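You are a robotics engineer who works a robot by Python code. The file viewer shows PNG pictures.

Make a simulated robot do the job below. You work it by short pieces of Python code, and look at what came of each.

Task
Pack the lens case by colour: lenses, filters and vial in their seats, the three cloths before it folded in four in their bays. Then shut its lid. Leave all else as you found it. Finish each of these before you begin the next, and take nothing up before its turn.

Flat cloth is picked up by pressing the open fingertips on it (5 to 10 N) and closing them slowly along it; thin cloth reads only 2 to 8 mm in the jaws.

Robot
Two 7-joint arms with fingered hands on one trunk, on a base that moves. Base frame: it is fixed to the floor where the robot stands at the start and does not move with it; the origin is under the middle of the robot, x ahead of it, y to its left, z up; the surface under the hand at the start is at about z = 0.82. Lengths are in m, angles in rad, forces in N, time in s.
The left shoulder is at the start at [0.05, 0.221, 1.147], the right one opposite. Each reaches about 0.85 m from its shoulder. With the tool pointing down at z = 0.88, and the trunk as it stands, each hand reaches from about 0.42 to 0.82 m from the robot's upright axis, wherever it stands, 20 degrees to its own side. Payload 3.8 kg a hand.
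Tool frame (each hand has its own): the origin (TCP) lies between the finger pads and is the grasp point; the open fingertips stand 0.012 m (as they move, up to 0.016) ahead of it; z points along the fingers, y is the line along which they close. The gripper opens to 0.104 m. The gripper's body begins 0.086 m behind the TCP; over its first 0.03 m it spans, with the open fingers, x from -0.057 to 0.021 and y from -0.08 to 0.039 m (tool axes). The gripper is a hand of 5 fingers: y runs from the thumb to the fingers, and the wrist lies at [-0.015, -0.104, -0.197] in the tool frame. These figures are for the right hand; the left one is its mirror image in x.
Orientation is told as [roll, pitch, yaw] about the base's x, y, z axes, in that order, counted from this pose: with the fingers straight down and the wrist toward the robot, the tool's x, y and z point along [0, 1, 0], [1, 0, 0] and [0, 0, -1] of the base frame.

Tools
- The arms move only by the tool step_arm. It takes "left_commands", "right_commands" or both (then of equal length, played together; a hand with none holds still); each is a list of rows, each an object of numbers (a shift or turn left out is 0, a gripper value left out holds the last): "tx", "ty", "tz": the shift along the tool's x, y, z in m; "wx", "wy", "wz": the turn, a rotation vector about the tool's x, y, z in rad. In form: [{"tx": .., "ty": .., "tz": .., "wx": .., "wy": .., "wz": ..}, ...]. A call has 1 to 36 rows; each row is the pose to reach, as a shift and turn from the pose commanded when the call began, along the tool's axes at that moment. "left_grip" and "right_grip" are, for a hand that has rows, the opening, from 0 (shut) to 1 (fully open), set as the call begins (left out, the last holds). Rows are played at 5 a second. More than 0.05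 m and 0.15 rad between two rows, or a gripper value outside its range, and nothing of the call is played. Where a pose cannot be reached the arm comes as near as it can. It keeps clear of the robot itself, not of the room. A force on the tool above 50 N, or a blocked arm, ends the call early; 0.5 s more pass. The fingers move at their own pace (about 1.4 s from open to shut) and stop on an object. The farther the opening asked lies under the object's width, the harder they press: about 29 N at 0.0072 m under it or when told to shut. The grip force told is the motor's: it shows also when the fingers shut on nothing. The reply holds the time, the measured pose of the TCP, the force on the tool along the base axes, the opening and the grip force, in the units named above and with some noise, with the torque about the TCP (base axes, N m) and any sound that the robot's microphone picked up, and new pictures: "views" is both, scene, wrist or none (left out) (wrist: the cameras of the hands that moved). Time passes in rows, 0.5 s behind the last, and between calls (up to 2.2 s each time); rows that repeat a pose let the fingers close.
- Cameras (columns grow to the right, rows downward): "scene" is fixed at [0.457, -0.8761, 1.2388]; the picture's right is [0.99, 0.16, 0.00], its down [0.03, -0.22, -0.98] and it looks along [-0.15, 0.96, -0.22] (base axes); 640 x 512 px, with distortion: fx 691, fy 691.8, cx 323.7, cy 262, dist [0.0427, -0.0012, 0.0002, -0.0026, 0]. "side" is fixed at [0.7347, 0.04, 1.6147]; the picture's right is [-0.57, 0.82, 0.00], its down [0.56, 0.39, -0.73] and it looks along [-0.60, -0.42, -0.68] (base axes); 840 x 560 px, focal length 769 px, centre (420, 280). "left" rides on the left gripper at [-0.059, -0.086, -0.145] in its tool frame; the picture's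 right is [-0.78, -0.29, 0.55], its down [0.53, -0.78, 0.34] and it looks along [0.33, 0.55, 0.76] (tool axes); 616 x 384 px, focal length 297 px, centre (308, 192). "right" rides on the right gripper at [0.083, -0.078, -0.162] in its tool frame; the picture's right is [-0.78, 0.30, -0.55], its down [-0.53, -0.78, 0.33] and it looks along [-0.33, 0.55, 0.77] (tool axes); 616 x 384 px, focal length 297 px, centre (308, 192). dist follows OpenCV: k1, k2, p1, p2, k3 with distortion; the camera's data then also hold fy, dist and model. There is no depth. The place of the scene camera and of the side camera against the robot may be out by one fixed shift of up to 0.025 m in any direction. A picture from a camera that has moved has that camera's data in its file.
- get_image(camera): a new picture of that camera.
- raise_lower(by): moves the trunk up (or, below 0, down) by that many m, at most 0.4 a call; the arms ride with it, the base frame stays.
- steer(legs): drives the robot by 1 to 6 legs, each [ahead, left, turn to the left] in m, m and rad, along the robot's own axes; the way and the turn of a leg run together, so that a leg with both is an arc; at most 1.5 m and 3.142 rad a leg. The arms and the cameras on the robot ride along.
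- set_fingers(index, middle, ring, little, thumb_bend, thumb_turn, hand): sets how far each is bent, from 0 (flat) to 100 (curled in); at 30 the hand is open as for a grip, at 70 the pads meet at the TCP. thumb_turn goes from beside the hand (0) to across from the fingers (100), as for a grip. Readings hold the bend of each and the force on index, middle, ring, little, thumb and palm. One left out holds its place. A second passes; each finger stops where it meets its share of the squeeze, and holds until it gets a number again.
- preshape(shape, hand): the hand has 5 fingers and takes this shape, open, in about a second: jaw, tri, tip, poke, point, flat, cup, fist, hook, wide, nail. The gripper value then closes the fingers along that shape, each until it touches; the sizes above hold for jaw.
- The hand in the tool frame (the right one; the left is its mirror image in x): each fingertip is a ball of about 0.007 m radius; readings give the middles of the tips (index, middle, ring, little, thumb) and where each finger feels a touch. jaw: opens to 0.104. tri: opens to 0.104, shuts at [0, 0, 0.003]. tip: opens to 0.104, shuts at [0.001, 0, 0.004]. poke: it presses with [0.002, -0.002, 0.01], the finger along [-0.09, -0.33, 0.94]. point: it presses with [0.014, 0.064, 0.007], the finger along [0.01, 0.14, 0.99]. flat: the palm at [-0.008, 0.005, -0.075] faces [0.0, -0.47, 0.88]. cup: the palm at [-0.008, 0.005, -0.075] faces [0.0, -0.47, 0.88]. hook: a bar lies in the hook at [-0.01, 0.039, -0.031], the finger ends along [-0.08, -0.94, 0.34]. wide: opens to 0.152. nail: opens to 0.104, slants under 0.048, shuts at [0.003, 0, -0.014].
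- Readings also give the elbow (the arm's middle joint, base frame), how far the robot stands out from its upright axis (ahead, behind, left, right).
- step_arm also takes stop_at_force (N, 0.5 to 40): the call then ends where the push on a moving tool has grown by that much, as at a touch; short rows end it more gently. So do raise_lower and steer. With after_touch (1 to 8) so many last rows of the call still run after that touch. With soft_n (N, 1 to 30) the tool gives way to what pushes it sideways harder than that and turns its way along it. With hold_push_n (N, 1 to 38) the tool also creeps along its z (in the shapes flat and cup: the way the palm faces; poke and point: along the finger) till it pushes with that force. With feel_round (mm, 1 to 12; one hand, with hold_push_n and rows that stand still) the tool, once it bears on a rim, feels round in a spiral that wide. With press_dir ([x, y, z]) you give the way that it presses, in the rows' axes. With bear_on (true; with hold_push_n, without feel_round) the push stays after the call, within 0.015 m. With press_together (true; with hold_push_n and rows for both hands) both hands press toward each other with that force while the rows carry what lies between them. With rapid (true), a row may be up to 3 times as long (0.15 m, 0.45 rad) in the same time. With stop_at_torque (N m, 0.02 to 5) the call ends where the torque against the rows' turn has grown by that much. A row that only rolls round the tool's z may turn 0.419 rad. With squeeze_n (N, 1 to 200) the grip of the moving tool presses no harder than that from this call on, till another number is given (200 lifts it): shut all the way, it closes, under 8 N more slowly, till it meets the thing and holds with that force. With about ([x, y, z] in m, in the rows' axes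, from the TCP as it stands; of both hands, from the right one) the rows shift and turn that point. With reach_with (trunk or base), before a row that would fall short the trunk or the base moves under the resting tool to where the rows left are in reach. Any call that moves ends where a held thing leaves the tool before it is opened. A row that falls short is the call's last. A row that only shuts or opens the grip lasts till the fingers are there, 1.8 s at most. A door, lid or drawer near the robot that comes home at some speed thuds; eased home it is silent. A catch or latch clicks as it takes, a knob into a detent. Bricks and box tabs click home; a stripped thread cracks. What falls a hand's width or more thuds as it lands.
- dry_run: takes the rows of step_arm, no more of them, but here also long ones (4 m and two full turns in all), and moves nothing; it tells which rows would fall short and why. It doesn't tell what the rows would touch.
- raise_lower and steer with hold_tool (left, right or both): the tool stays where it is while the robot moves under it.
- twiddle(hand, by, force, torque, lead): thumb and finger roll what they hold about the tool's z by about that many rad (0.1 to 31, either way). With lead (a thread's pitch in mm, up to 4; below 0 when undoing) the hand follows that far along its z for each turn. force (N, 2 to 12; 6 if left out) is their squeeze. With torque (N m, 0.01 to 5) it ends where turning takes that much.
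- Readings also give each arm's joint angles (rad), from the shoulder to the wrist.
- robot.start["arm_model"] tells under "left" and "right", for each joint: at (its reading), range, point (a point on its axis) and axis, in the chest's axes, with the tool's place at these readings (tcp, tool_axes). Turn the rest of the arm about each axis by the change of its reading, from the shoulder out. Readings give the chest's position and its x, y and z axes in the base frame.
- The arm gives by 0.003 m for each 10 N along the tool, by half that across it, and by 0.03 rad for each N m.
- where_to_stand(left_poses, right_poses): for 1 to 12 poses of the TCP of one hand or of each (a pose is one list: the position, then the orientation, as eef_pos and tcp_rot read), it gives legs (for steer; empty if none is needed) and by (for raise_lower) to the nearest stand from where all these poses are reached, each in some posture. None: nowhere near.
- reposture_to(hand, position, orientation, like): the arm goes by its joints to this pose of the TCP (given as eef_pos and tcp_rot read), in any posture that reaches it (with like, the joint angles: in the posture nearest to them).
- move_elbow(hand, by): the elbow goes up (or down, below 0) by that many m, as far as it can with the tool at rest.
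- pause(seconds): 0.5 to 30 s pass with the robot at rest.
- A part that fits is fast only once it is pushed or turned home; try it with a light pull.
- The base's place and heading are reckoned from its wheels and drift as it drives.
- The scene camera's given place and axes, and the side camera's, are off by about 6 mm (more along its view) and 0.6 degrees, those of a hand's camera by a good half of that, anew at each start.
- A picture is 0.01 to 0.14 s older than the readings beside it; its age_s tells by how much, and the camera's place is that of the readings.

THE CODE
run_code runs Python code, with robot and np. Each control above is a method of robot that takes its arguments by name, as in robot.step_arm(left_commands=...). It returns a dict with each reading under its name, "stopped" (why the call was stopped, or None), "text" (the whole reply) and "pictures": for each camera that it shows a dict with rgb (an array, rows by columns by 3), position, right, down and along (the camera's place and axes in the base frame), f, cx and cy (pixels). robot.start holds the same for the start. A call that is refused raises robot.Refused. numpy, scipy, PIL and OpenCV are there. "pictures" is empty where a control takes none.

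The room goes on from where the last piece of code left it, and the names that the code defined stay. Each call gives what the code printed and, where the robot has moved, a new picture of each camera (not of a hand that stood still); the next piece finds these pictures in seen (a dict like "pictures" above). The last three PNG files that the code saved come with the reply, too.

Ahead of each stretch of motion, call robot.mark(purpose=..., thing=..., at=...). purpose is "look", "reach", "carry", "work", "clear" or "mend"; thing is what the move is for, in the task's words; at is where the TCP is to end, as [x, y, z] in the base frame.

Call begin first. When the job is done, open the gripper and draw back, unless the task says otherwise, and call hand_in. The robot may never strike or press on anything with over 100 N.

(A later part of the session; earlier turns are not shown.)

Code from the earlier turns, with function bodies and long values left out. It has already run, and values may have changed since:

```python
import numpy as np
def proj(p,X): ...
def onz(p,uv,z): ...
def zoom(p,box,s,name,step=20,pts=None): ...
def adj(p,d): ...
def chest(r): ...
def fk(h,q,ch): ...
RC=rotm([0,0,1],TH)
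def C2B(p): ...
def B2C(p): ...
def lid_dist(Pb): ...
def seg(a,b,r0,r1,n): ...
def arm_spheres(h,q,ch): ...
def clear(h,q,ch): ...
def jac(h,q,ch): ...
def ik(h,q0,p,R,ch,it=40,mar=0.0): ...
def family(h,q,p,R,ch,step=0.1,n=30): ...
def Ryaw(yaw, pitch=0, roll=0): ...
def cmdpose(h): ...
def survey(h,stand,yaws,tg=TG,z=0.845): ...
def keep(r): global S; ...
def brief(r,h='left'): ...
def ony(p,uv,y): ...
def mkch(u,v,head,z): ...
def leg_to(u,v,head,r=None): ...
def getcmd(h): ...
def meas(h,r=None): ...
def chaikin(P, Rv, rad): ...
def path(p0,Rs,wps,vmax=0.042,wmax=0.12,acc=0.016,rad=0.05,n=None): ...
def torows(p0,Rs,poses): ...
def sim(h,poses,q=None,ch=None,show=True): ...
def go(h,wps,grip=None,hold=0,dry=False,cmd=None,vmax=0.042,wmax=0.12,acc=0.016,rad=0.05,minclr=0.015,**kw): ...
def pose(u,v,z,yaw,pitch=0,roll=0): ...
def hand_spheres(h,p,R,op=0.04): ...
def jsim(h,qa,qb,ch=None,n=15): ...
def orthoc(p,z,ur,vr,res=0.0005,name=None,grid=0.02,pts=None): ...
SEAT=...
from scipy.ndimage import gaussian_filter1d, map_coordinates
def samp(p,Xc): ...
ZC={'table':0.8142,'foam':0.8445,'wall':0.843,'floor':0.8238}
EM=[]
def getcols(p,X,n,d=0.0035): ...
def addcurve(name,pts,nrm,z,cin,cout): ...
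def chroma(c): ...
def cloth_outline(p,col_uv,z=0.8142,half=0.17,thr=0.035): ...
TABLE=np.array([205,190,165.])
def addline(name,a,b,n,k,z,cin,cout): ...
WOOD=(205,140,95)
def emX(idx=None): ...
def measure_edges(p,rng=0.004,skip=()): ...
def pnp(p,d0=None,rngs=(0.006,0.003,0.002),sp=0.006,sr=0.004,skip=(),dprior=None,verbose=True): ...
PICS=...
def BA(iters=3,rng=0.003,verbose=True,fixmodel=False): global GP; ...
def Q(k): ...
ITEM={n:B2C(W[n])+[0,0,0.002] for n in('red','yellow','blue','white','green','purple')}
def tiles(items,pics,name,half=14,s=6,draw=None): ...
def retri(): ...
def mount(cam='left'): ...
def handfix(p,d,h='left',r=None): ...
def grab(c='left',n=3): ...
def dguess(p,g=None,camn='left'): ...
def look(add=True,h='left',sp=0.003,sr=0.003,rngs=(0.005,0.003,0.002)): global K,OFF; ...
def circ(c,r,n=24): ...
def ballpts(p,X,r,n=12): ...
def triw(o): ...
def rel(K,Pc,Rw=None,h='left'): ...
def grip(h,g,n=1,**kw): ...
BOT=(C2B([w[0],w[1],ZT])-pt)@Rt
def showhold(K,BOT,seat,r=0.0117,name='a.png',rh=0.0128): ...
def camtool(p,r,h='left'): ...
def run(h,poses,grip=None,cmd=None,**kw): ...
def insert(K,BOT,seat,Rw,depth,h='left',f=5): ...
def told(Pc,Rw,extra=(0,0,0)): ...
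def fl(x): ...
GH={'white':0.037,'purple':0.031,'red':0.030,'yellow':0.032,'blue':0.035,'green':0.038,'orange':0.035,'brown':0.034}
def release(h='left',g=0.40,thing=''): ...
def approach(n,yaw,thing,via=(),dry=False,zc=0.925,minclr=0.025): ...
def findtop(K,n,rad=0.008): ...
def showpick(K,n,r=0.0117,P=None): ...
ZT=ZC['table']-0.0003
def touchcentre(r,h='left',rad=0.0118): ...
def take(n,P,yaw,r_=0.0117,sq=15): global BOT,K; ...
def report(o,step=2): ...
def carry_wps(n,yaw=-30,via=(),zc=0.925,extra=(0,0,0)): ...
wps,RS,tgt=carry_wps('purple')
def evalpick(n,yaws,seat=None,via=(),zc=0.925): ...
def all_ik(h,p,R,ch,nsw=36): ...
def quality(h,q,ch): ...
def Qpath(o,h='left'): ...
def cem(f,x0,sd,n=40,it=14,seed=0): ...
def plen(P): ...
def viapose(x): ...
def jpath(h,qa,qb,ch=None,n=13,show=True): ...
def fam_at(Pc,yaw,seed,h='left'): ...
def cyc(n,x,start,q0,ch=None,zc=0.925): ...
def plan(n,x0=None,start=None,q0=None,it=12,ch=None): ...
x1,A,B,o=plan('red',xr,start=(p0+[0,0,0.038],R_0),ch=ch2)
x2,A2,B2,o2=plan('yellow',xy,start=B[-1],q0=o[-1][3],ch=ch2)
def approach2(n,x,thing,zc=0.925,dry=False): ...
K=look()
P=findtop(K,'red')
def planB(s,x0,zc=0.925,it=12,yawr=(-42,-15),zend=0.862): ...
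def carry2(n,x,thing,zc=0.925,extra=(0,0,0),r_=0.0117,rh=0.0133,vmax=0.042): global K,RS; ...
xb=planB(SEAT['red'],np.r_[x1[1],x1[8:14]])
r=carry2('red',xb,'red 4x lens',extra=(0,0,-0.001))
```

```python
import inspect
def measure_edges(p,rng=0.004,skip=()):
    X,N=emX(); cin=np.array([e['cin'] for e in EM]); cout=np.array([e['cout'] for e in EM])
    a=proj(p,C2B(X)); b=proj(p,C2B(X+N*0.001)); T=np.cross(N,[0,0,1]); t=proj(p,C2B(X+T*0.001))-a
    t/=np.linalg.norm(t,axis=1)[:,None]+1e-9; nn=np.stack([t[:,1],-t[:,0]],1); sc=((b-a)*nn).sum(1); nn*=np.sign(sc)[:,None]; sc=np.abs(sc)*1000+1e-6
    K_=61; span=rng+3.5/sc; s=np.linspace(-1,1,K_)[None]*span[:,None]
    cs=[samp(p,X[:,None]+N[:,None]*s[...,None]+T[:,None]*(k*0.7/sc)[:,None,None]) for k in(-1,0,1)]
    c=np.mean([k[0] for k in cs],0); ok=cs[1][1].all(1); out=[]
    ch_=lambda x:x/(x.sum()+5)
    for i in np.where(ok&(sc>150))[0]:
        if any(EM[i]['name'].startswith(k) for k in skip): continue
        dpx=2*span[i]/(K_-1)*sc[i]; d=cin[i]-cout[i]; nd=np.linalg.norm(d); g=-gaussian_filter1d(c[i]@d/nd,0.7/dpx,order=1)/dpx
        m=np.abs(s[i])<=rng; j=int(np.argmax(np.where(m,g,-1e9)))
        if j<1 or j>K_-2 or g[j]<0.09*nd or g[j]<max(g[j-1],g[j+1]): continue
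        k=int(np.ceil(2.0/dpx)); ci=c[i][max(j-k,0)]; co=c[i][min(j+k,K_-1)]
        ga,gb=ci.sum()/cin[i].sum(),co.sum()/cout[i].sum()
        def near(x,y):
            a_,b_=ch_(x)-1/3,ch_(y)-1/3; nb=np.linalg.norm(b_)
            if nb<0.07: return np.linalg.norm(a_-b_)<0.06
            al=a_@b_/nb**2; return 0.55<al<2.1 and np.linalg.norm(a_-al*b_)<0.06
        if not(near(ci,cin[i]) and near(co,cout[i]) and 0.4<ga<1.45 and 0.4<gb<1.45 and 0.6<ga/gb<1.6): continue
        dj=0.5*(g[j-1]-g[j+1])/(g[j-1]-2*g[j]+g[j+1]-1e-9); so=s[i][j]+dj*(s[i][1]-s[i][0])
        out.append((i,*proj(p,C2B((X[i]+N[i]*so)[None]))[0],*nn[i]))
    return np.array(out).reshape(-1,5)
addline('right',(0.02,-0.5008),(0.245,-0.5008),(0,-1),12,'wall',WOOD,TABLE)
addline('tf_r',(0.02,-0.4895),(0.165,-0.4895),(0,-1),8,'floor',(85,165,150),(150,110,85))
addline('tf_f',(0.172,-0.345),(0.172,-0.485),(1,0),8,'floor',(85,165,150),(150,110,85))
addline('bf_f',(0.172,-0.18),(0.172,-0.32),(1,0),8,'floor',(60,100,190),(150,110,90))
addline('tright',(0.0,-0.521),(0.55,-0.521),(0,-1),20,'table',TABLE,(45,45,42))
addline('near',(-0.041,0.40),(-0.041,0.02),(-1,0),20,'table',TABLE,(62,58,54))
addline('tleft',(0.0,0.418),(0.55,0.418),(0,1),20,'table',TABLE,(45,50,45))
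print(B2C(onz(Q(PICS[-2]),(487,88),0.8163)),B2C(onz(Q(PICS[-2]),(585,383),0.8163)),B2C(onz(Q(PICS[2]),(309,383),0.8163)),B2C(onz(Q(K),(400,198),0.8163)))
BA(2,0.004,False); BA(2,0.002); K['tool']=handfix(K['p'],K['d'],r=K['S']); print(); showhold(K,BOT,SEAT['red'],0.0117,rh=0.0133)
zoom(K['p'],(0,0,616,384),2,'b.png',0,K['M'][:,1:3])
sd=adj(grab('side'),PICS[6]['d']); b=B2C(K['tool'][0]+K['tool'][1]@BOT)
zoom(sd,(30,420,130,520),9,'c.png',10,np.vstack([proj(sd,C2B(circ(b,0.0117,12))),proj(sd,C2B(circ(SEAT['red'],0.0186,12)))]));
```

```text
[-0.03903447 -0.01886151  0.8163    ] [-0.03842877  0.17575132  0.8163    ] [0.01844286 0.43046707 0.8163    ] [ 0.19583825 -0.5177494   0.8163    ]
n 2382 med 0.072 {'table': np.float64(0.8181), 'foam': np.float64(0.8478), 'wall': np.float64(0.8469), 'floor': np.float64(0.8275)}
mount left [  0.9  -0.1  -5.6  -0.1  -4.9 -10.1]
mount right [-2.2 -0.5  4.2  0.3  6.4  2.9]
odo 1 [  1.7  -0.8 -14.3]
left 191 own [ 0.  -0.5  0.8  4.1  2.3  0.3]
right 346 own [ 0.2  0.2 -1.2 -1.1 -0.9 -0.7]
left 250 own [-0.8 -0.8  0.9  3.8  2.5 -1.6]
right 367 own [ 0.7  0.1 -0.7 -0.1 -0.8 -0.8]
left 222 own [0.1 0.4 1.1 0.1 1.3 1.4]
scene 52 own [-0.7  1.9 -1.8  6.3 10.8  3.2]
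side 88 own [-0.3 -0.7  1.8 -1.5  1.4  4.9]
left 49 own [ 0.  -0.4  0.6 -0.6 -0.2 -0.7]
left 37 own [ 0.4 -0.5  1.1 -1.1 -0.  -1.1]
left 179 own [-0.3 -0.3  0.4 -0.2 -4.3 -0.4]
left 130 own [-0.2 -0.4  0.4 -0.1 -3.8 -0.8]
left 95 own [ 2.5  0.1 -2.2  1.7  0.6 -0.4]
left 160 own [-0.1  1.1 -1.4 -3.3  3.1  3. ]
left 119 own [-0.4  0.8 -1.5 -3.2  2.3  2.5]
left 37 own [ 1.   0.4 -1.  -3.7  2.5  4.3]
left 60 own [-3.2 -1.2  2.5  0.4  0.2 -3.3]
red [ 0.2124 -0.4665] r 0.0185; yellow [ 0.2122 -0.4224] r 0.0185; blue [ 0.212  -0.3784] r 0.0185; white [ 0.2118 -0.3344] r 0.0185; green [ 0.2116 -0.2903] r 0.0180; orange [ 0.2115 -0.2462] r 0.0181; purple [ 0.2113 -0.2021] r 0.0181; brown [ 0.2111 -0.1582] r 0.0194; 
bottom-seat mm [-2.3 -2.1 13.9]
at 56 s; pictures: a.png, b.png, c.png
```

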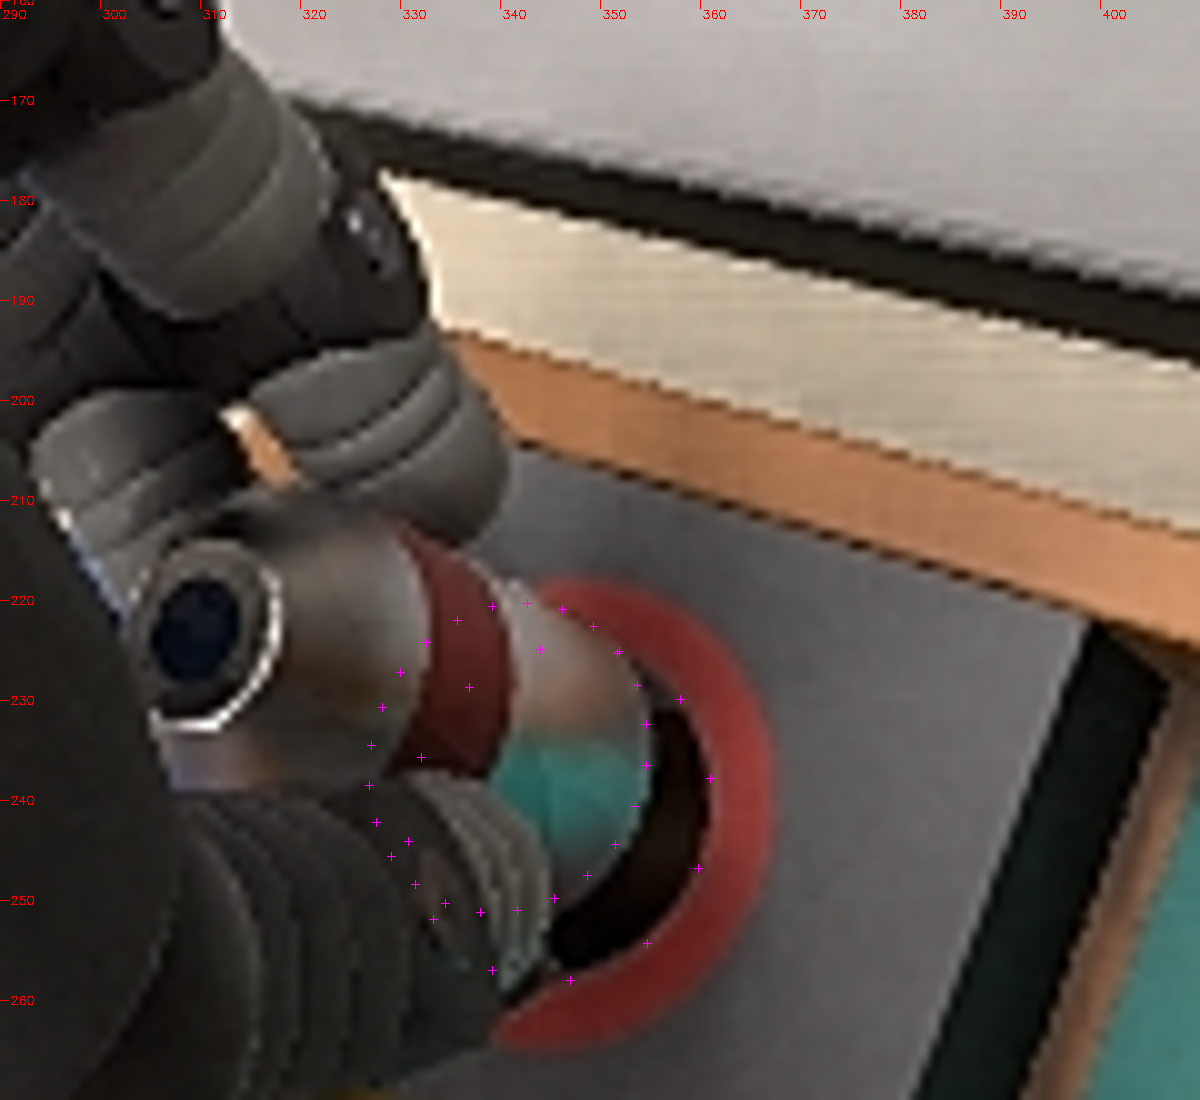

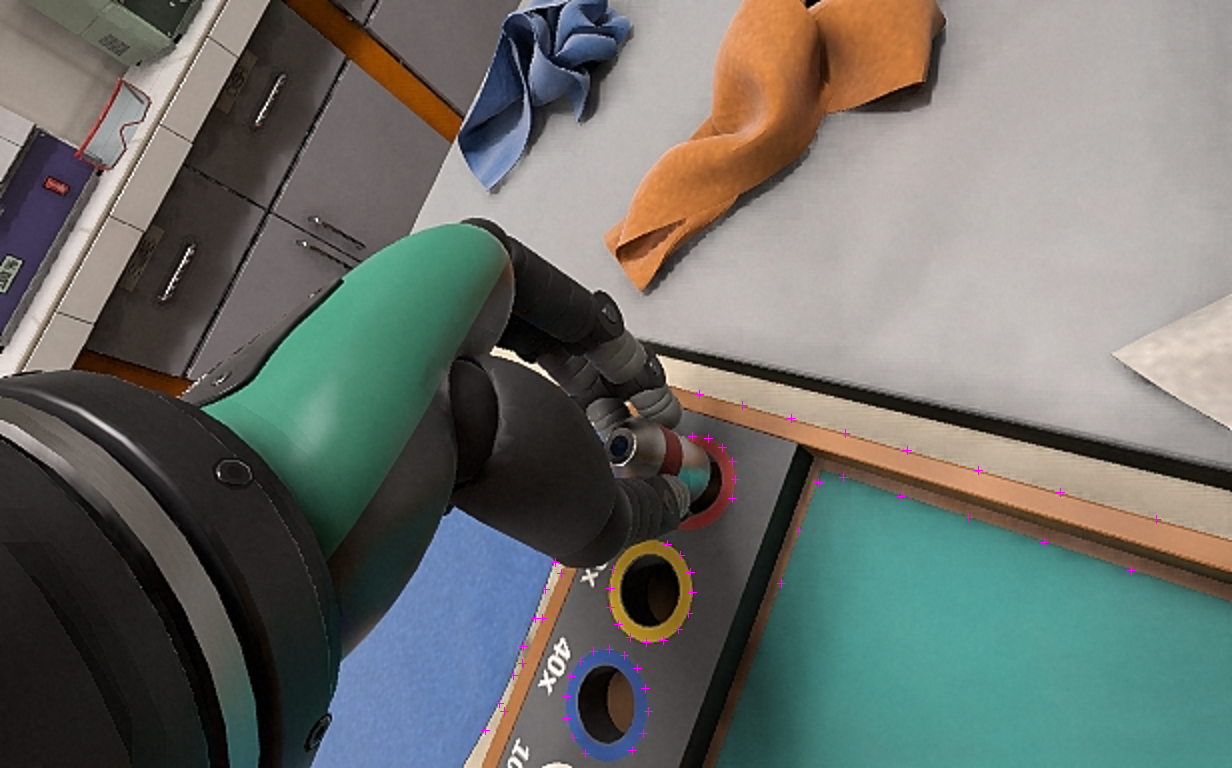

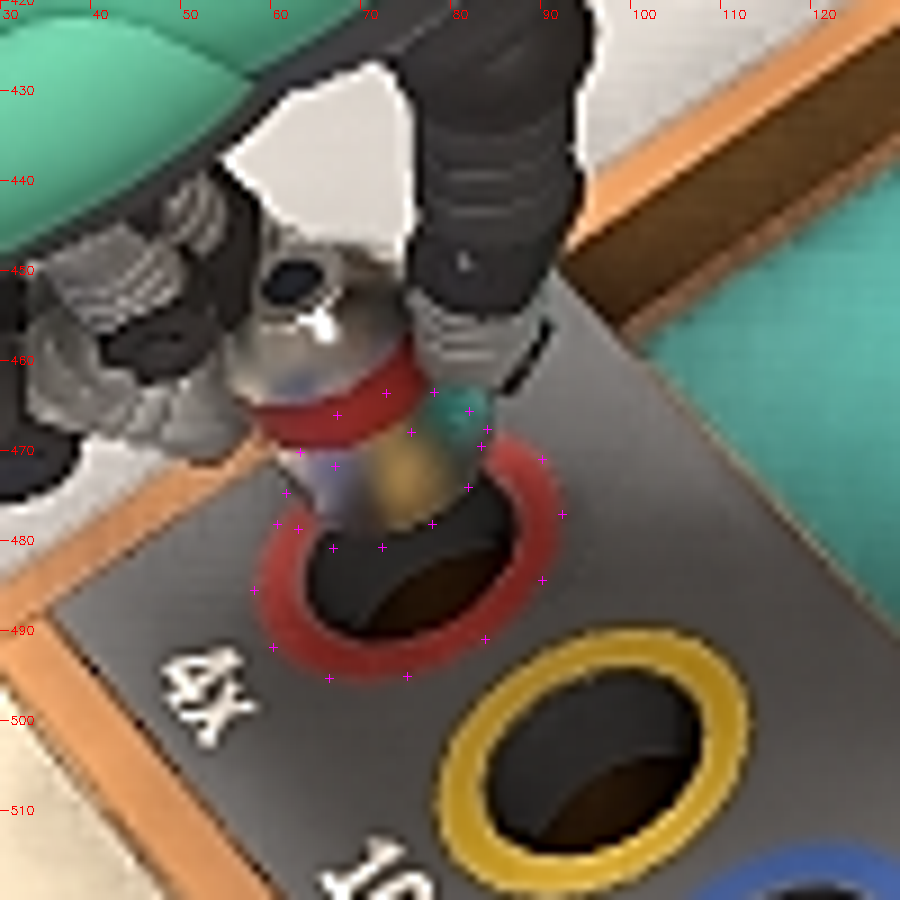

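```python
ZT=ZC['table']-0.0003; ZF=ZC['foam']; retri()
pt,Rt=K['tool']; BOT=BOT+(RC@np.array([-0.0012,0.0003,0.0018]))@Rt; print(BOT)
r=insert(K,BOT,SEAT['red'],RS,min(0.0205,BOT[2]-0.0132)); print(r['left_touch'])
K=look(); b=showhold(K,BOT,SEAT['red'],0.0117,rh=0.0133)
```

```text
red [0.062  0.0544 0.859 ] h 0.0419 [0.3 0.3 0. ]
yellow [-0.002   0.1111  0.8623] h 0.0452 [0.1 0.1]
blue [0.0326 0.2991 0.8666] h 0.0495 [0.7 0.6 0.2]
white [ 0.4399 -0.1949  0.8683] h 0.0512 [0.4 0.9 1.1 1.5 0.6 1. ]
green [0.0545 0.1469 0.8705] h 0.0534 [0.4 0.2 0.3]
purple [0.2226 0.0619 0.8577] h 0.0406 [0.6 0.4 0.2 0.4 0.2]
orange [0.2531 0.2529 0.8638] h 0.0467 [0.7 0.7]
brown [0.2847 0.0949 0.8777] h 0.0606 [0.6 0.4 0.6]
[-0.00013641 -0.00218025  0.02993245]
t 58.6 stop None | uvz [ 0.2207 -0.4588  0.8595] rot [0.004, 0.002, -0.846] F [-0.5, 0.6, 1.0] w 0.0129 g 15.2
   q [0.698, 0.363, -1.03, 0.997, 0.283, -0.791, 0.925] elbow [ 0.065 -0.085  1.177] lid clr 0.041(12) chest [0.0783, -0.1388, 1.3832]
[[-0.0058, 0.0058, 0.004], [0.0064, 0.009, 0.004], None, None, [-0.0003, -0.0135, 0.0039]]
pnp n 43 med res 0.12 px d [-11.6  -6.7   6.1  -5.5  -2.5  -7.9] sd [0.5 0.6 0.4 2.7 2.7 2. ]
true tcp [ 0.2142 -0.469   0.8618] true-told [ -6.5 -10.2   2.3] tool z in case [ 0.0011  0.0045 -1.    ]
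bottom-seat mm [  0.2  -1.1 -15.9]
at 59 s; pictures: scene, left, side, a.png
```

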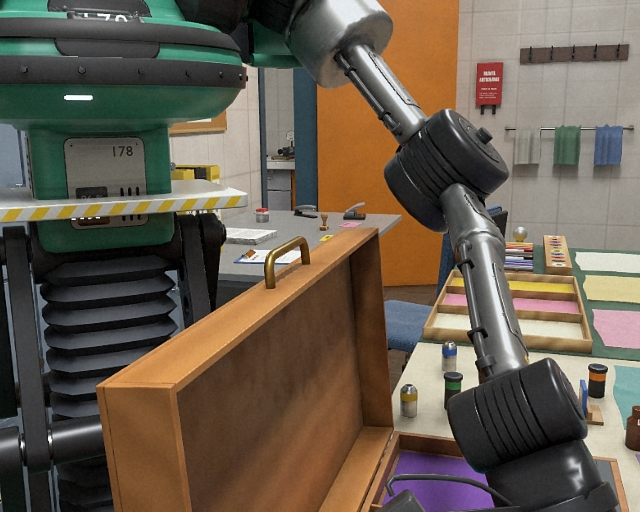

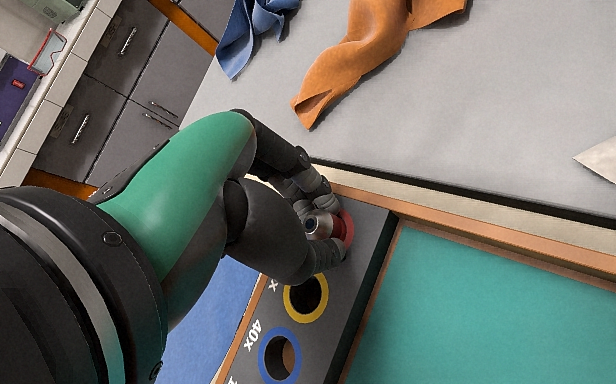

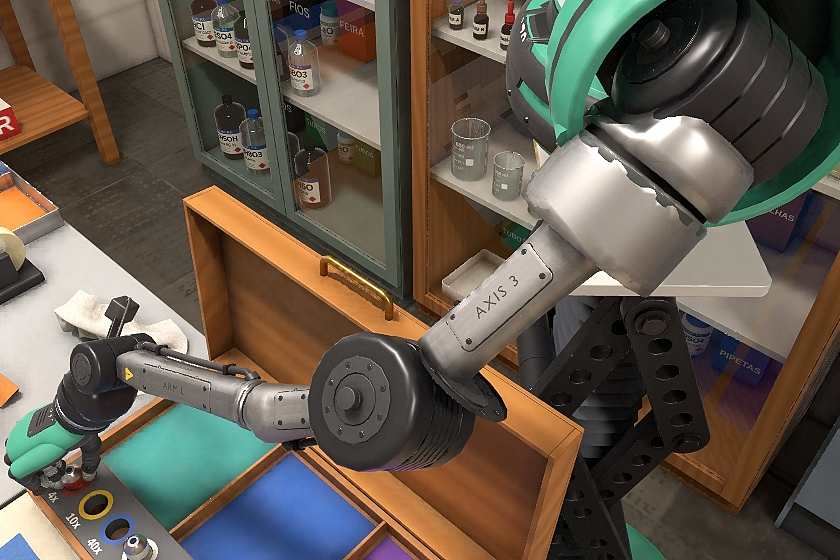

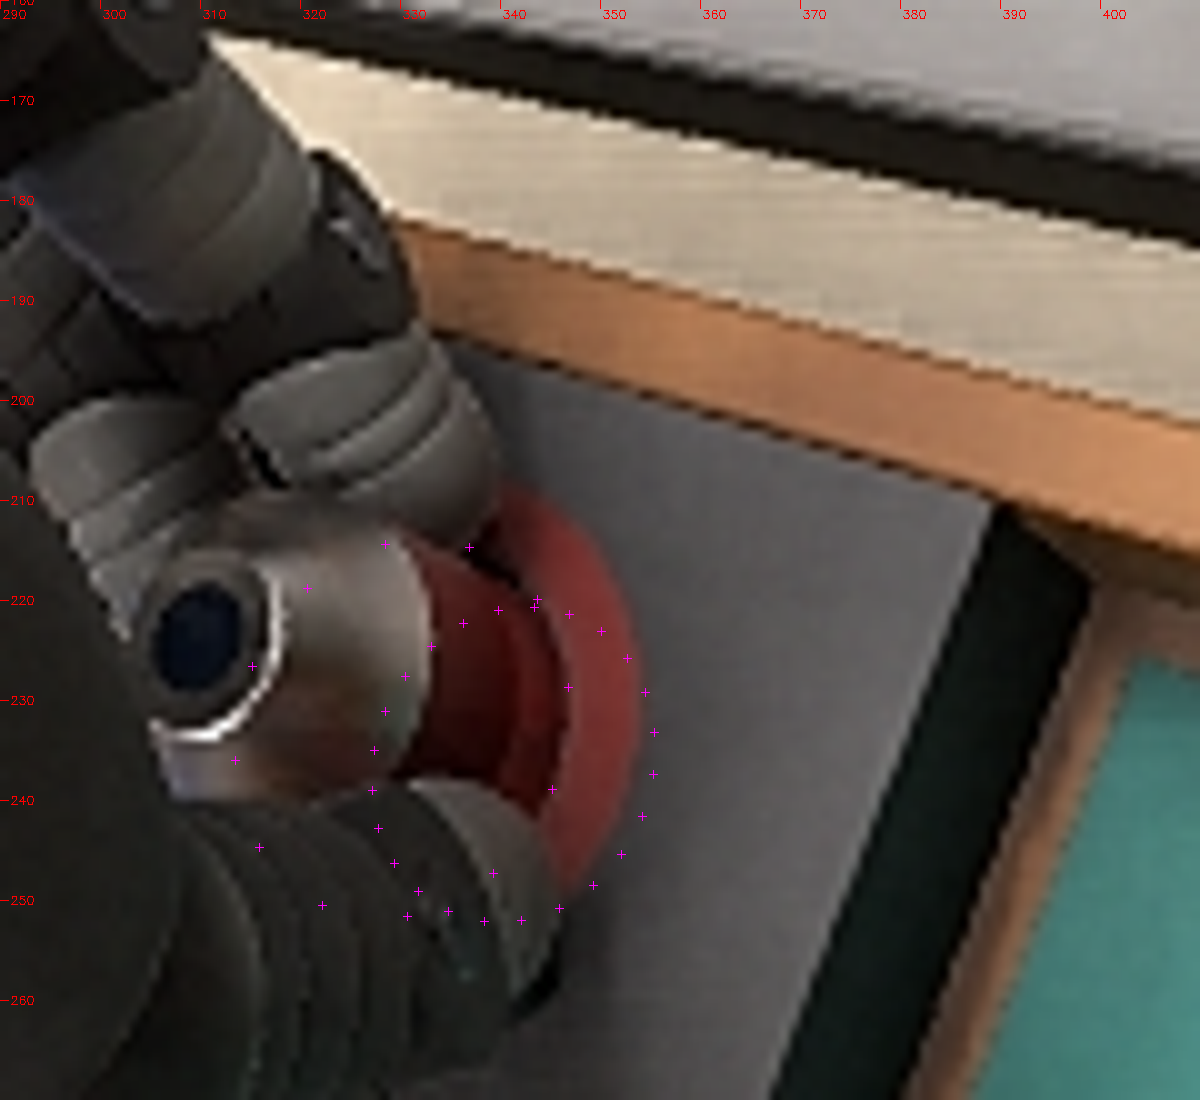

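```python
x2,A,B,o=plan('yellow',x2,it=10)
assert min(Qpath(o).values())>0.8
release(thing='red 4x lens')
approach2('yellow',x2,'yellow 10x lens')
K=look(); P=findtop(K,'yellow'); showpick(K,'yellow'); zoom(K['p'],(0,0,616,384),2,'b.png',0,K['M'][:,1:3]);
```

```text
yellow cost 3.85 [-69.58, -36.39, 0.34, -0.01, 0.9, -33.1, 3.54, 12.87, 0.21, 0.04, 0.92, -47.75, 6.11, 9.01] {'clr': 1.01, 'q6': 1.02, 'lim': 1.37, 'elb': 2.97, 'dq': 1.04, 'err': 1.49} len 1.92 rows 25 21 minclr row 32 sph 47
  pick q [-0.08  1.57 -1.77  1.89 -1.59 -0.86  2.6 ] end q [ 0.64  0.52 -1.08  1.23  0.24 -0.89  1.13] [ 0.08 -0.04  1.18] end clr 0.054
t 60.3 stop None | uvz [ 0.2206 -0.4589  0.8593] rot [0.004, 0.002, -0.846] F [-0.4, -0.1, 0.0] w 0.0427 g 0.1
   q [0.698, 0.363, -1.03, 0.995, 0.281, -0.791, 0.925] elbow [ 0.065 -0.085  1.177] lid clr 0.041(12) chest [0.0783, -0.1387, 1.3832]
   tips [[-0.0087, 0.027, 0.0033], [0.0089, 0.028, 0.004], [0.0249, -0.0069, -0.0569], [0.0365, -0.0086, -0.0633], [0.0004, -0.029, 0.0024]] ff [0.0, 0.2, 0.0, 0.0, 0.1, 0.1]
t 65.6 stop None | uvz [-0.0063  0.1156  0.8926] rot [0.0, -0.002, -1.33] F [-0.1, 0.0, -0.4] w 0.0455 g 0.1
   q [-0.019, 1.717, -1.84, 2.039, -1.627, -0.857, 2.599] elbow [0.085 0.206 1.398] lid clr 0.067(43) chest [0.0785, -0.1386, 1.3832]
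   sim q [-0.091  1.713 -1.774  2.037 -1.618 -0.865  2.597] rows 24
pnp n 43 med res 0.19 px d [ 2.3 -1.6  3.4 -7.6  1.8 -5.6] sd [0.8 1.5 1.7 2.8 3.7 1.6]
true tcp [-0.0013  0.1105  0.8922] true-told [ 4.9 -5.1 -0.4] tool z in case [-5.0e-04 -3.4e-03 -1.0e+00]
top [-0.0014  0.1108  0.8623] shift mm [ 0.6 -0.3  0. ] size mm [4.6 4.4]
at 66 s; pictures: scene, left, side, a.png, b.png
```

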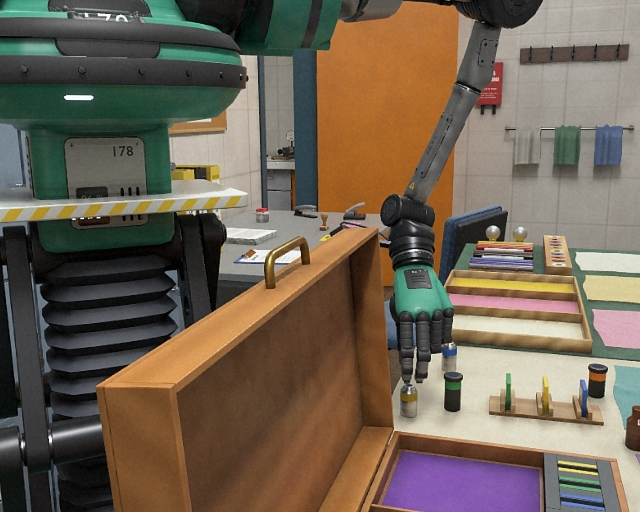

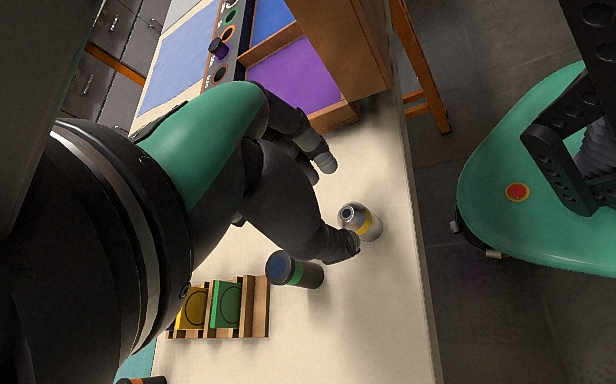

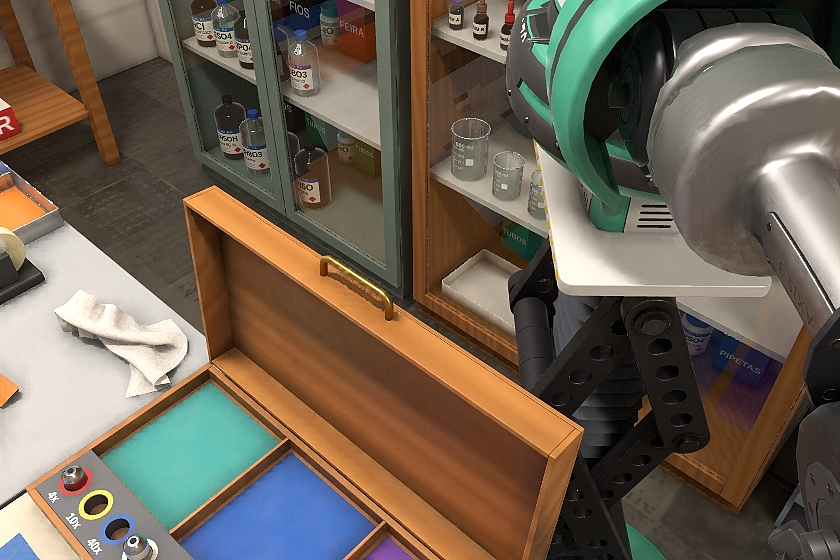

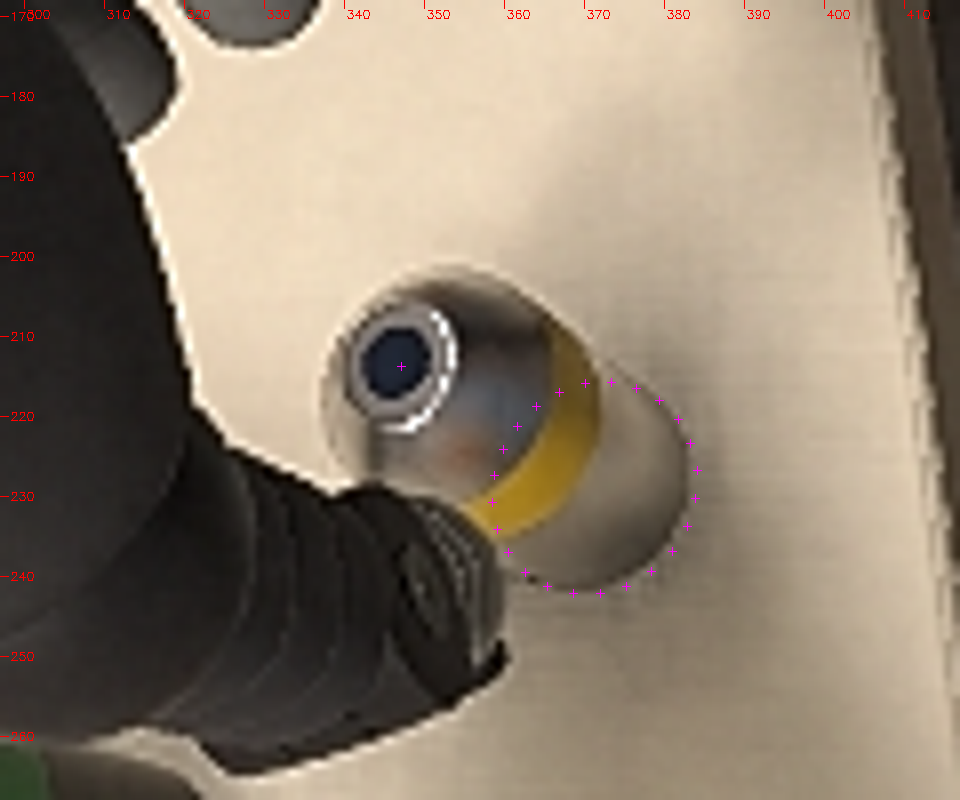

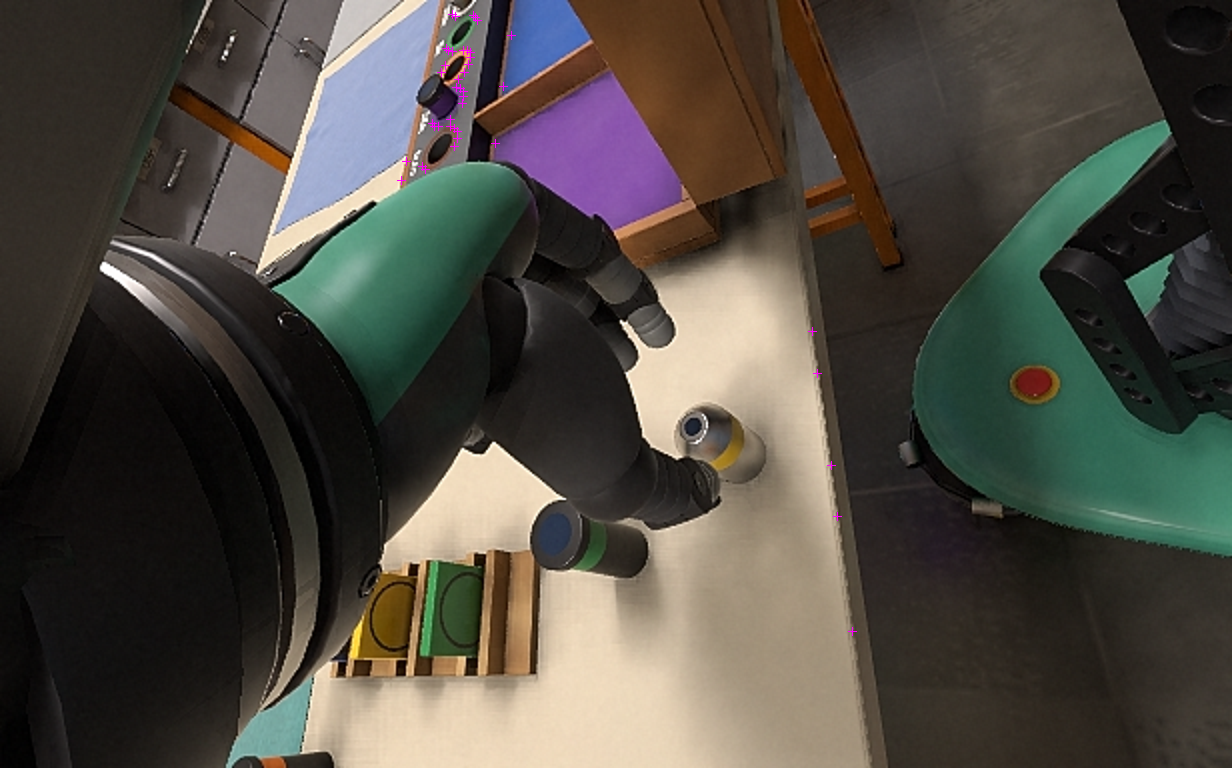

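```python
GH['yellow']=0.0325
r=take('yellow',P,x2[0]); import shutil; shutil.copy('a.png','b.png')
assert r['left_width']>0.008
xb=planB(SEAT['yellow'],np.r_[x2[1],x2[8:14]],yawr=(-33,-15))
r=carry2('yellow',xb,'yellow 10x lens',extra=(-0.002,-0.001,0.002)); print(r['left_fingertips'],r['left_finger forces'])
def sidecheck(K,BOT,seat,r_=0.0117):
    sd=adj(grab('side'),PICS[6]['d']); b=B2C(K['tool'][0]+K['tool'][1]@BOT); c=proj(sd,C2B(seat)[None])[0].astype(int)
    zoom(sd,(c[0]-45,c[1]-60,c[0]+45,c[1]+30),9,'c.png',10,np.vstack([proj(sd,C2B(circ(b,r_,12))),proj(sd,C2B(circ(seat,0.0186,12)))]))
sidecheck(K,BOT,SEAT['yellow'])
```

```text
t 66.8 stop None | uvz [-0.0056  0.1159  0.8512] rot [-0.002, 0.0, -1.326] F [-0.3, -0.1, -0.5] w 0.0455 g 0.0
   q [-0.016, 1.578, -1.829, 1.899, -1.588, -0.857, 2.604] elbow [0.084 0.206 1.357] lid clr 0.068(43) chest [0.0784, -0.1384, 1.3832]
   sim q [-0.009  1.575 -1.837  1.899 -1.585 -0.857  2.597] rows 4
t 68.5 stop None | uvz [-0.0056  0.1156  0.8516] rot [0.0, 0.0, -1.328] F [-0.2, -0.5, 0.1] w 0.0189 g 8.0
   q [-0.016, 1.58, -1.829, 1.902, -1.588, -0.857, 2.602] elbow [0.084 0.206 1.357] lid clr 0.068(43) chest [0.0783, -0.1385, 1.3832]
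   tips [[-0.0086, 0.013, 0.0039], [0.0083, 0.0155, 0.0035], [0.025, -0.0066, -0.0563], [0.0359, -0.0075, -0.0621], [-0.0003, -0.0202, 0.0031]] ff [1.0, 0.0, 0.0, 0.1, 0.7, 0.1]
pnp n 43 med res 0.15 px d [ 3.3 -0.8  2.2 -8.   1.2 -8.9] sd [0.6 1.7 1.6 3.  3.1 2.3]
true tcp [1.000e-04 1.110e-01 8.501e-01] true-told [ 5.7 -4.5 -1.5] tool z in case [-6.0e-04 -1.8e-03 -1.0e+00]
bottom in tool (if unmoved) [-1.5 -0.4 32.3] touch centre None [[-0.0056, 0.0077, 0.0047], None, None, None, [0.0, -0.0137, 0.0029]]
cost 1.71 [-33.0, 0.21, 0.02, 0.92, -49.94, 5.55, 5.67] {'clr': 1.06, 'q6': 1.13, 'lim': 1.24, 'elb': 3.56, 'dq': 1.02, 'err': 1.49} len 0.86 rows 21 minclr row 7 sph 47 end q [ 0.65  0.5  -1.1   1.22  0.22 -0.93  1.2 ] [ 0.08 -0.04  1.18] end clr 0.053
t 73.0 stop None | uvz [ 0.2186 -0.4129  0.8892] rot [-0.002, 0.0, -0.698] F [0.0, 0.1, -0.5] w 0.0171 g 15.4
   q [0.665, 0.56, -1.086, 1.321, 0.26, -0.986, 1.176] elbow [ 0.09  -0.034  1.186] lid clr 0.066(12) chest [0.0784, -0.1382, 1.3825]
   sim q [ 0.66   0.556 -1.081  1.317  0.254 -0.991  1.178] rows 20
pnp n 98 med res 0.15 px d [-10.   -7.1   5.   -3.3  -0.7  -6.6] sd [0.5 0.4 0.4 1.7 2.3 0.9]
true tcp [ 0.2135 -0.4224  0.8901] true-told [-5.1 -9.5  0.9] tool z in case [-3.9e-03 -1.0e-04 -1.0e+00]
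bottom-seat mm [-0.  -0.9 10. ]
[[-0.0065, 0.0094, 0.0027], [0.0074, 0.0107, 0.0032], None, None, [0.0001, -0.0117, 0.0025]]
[[-0.0083, 0.0148, 0.0028], [0.0083, 0.0155, 0.0035], [0.025, -0.0049, -0.0652], [0.0363, -0.005, -0.07], [0.0002, -0.0167, 0.0026]] [5.9, 9.2, 0.1, 0.1, 13.8, 0.1]
at 73 s; pictures: scene, left, side, b.png, a.png, c.png
```

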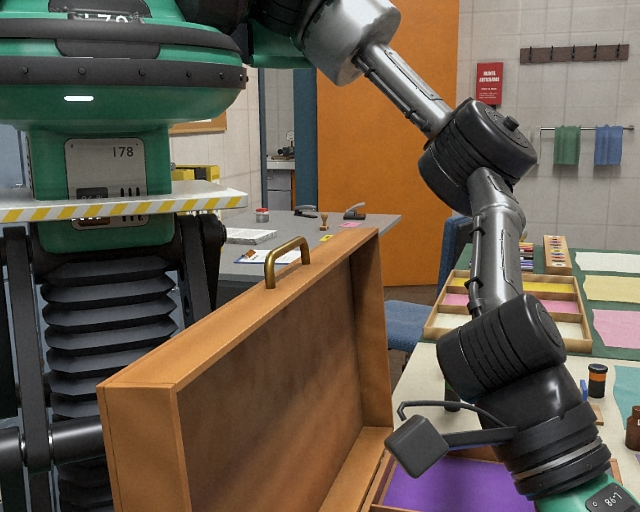

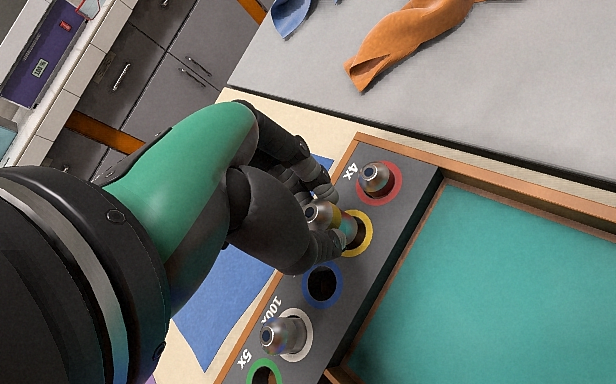

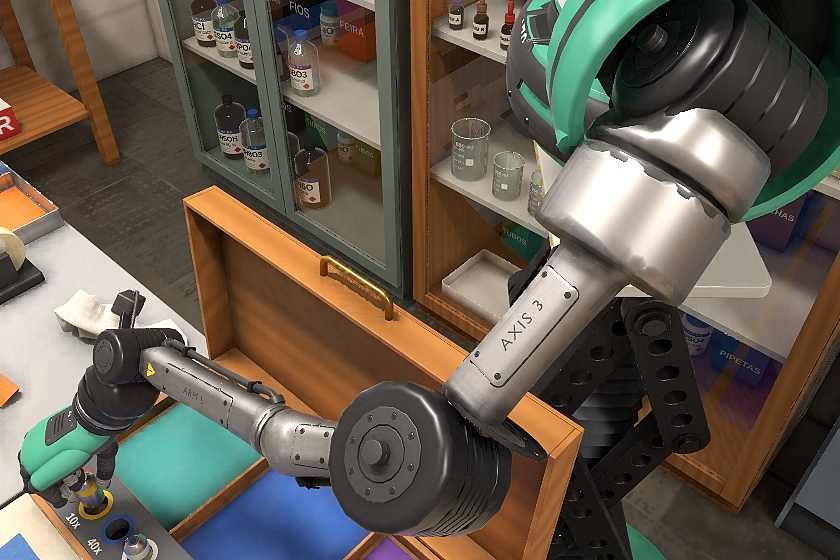

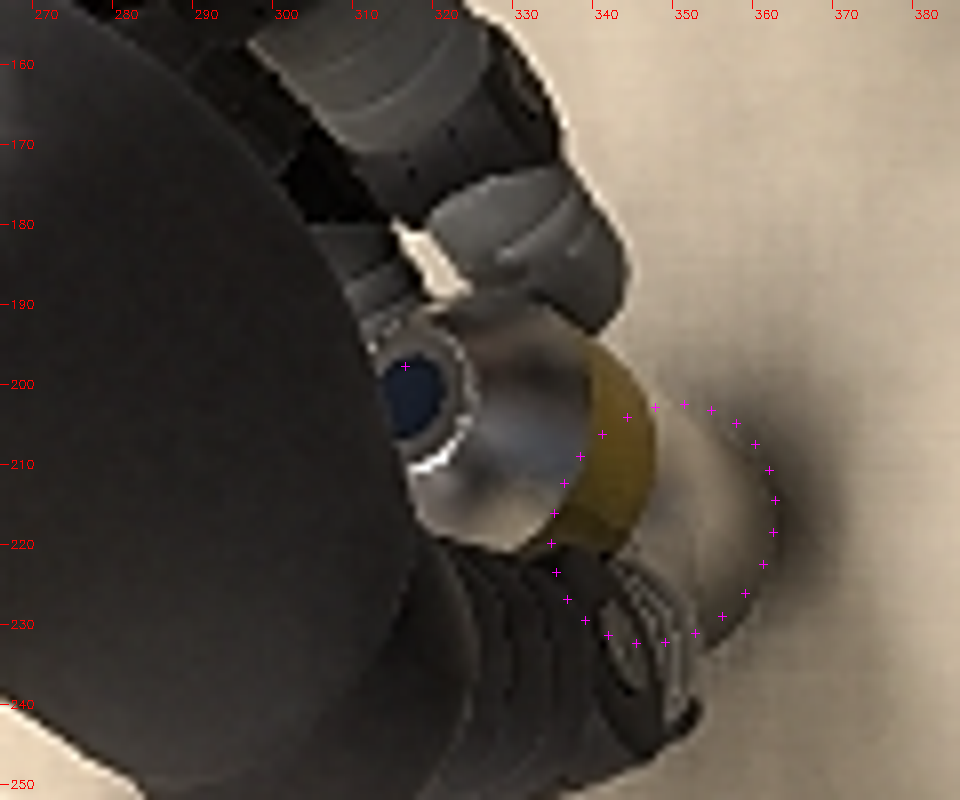

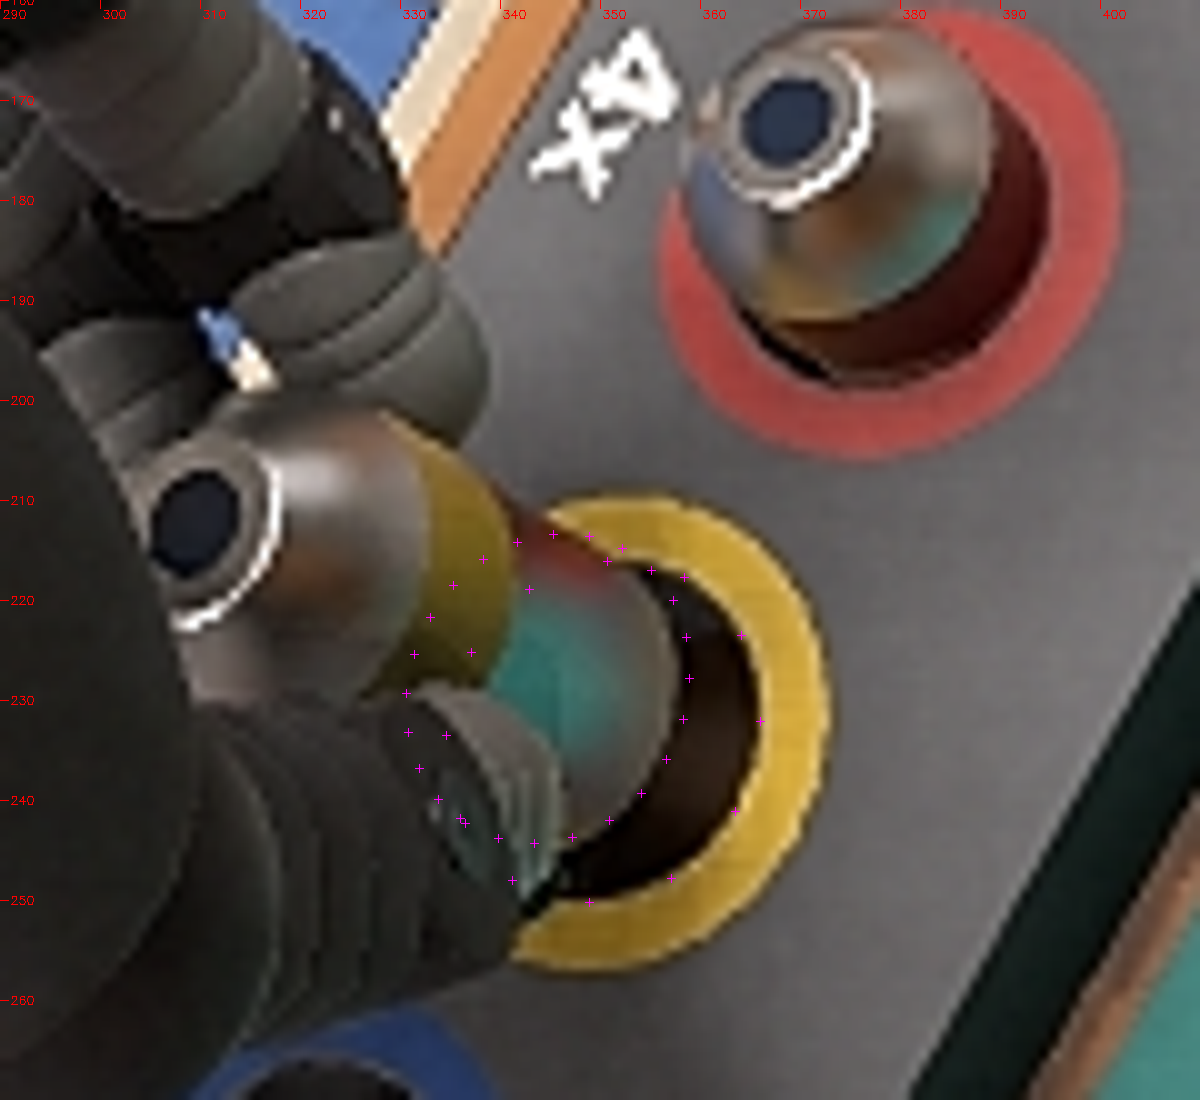

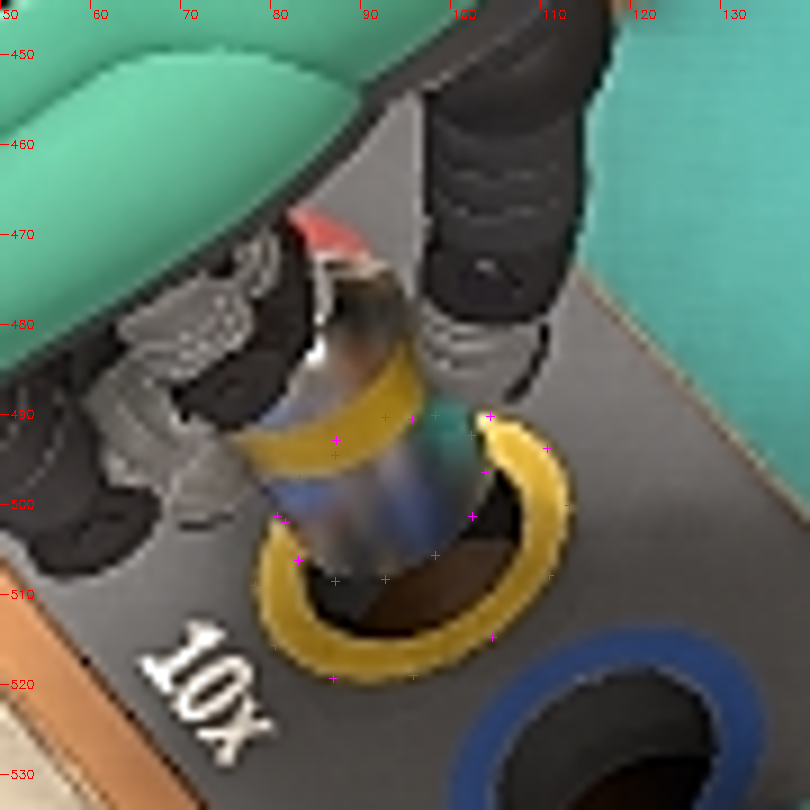

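```python
BOT=np.array([-0.0003,-0.0004,0.0318])
r=insert(K,BOT,SEAT['yellow'],RS,min(0.0205,BOT[2]-0.0130)); print(r['left_touch'])
K=look(); b=showhold(K,BOT,SEAT['yellow'],0.0117,rh=0.0133)
print(S['robot x, y, heading'],S['chest position'],B2C(fk('left',S['left_joint angles'],chest(S))[2][1]))
```

```text
t 75.3 stop None | uvz [ 0.2184 -0.4136  0.8596] rot [-0.002, 0.0, -0.688] F [-0.3, -0.2, -0.8] w 0.0171 g 15.5
   q [0.663, 0.513, -1.121, 1.211, 0.23, -0.918, 1.213] elbow [ 0.082 -0.044  1.18 ] lid clr 0.057(12) chest [0.0784, -0.1386, 1.3824]
[[-0.0059, 0.0097, 0.003], [0.006, 0.0117, 0.0034], None, None, [-0.0003, -0.0117, 0.0033]]
pnp n 70 med res 0.17 px d [-10.2  -7.4   5.3  -3.7  -2.5  -6.5] sd [0.4 0.4 0.4 1.7 2.3 1.2]
true tcp [ 0.2134 -0.4233  0.861 ] true-told [-5.  -9.7  1.4] tool z in case [-2.1e-03 -3.0e-04 -1.0e+00]
bottom-seat mm [  0.6  -0.9 -18.6]
[0.0954, -0.1604, -0.96] [0.0784, -0.1386, 1.3824] [-0.12494016  0.00258518  1.3825836 ]
at 75 s; pictures: scene, left, side, a.png
```

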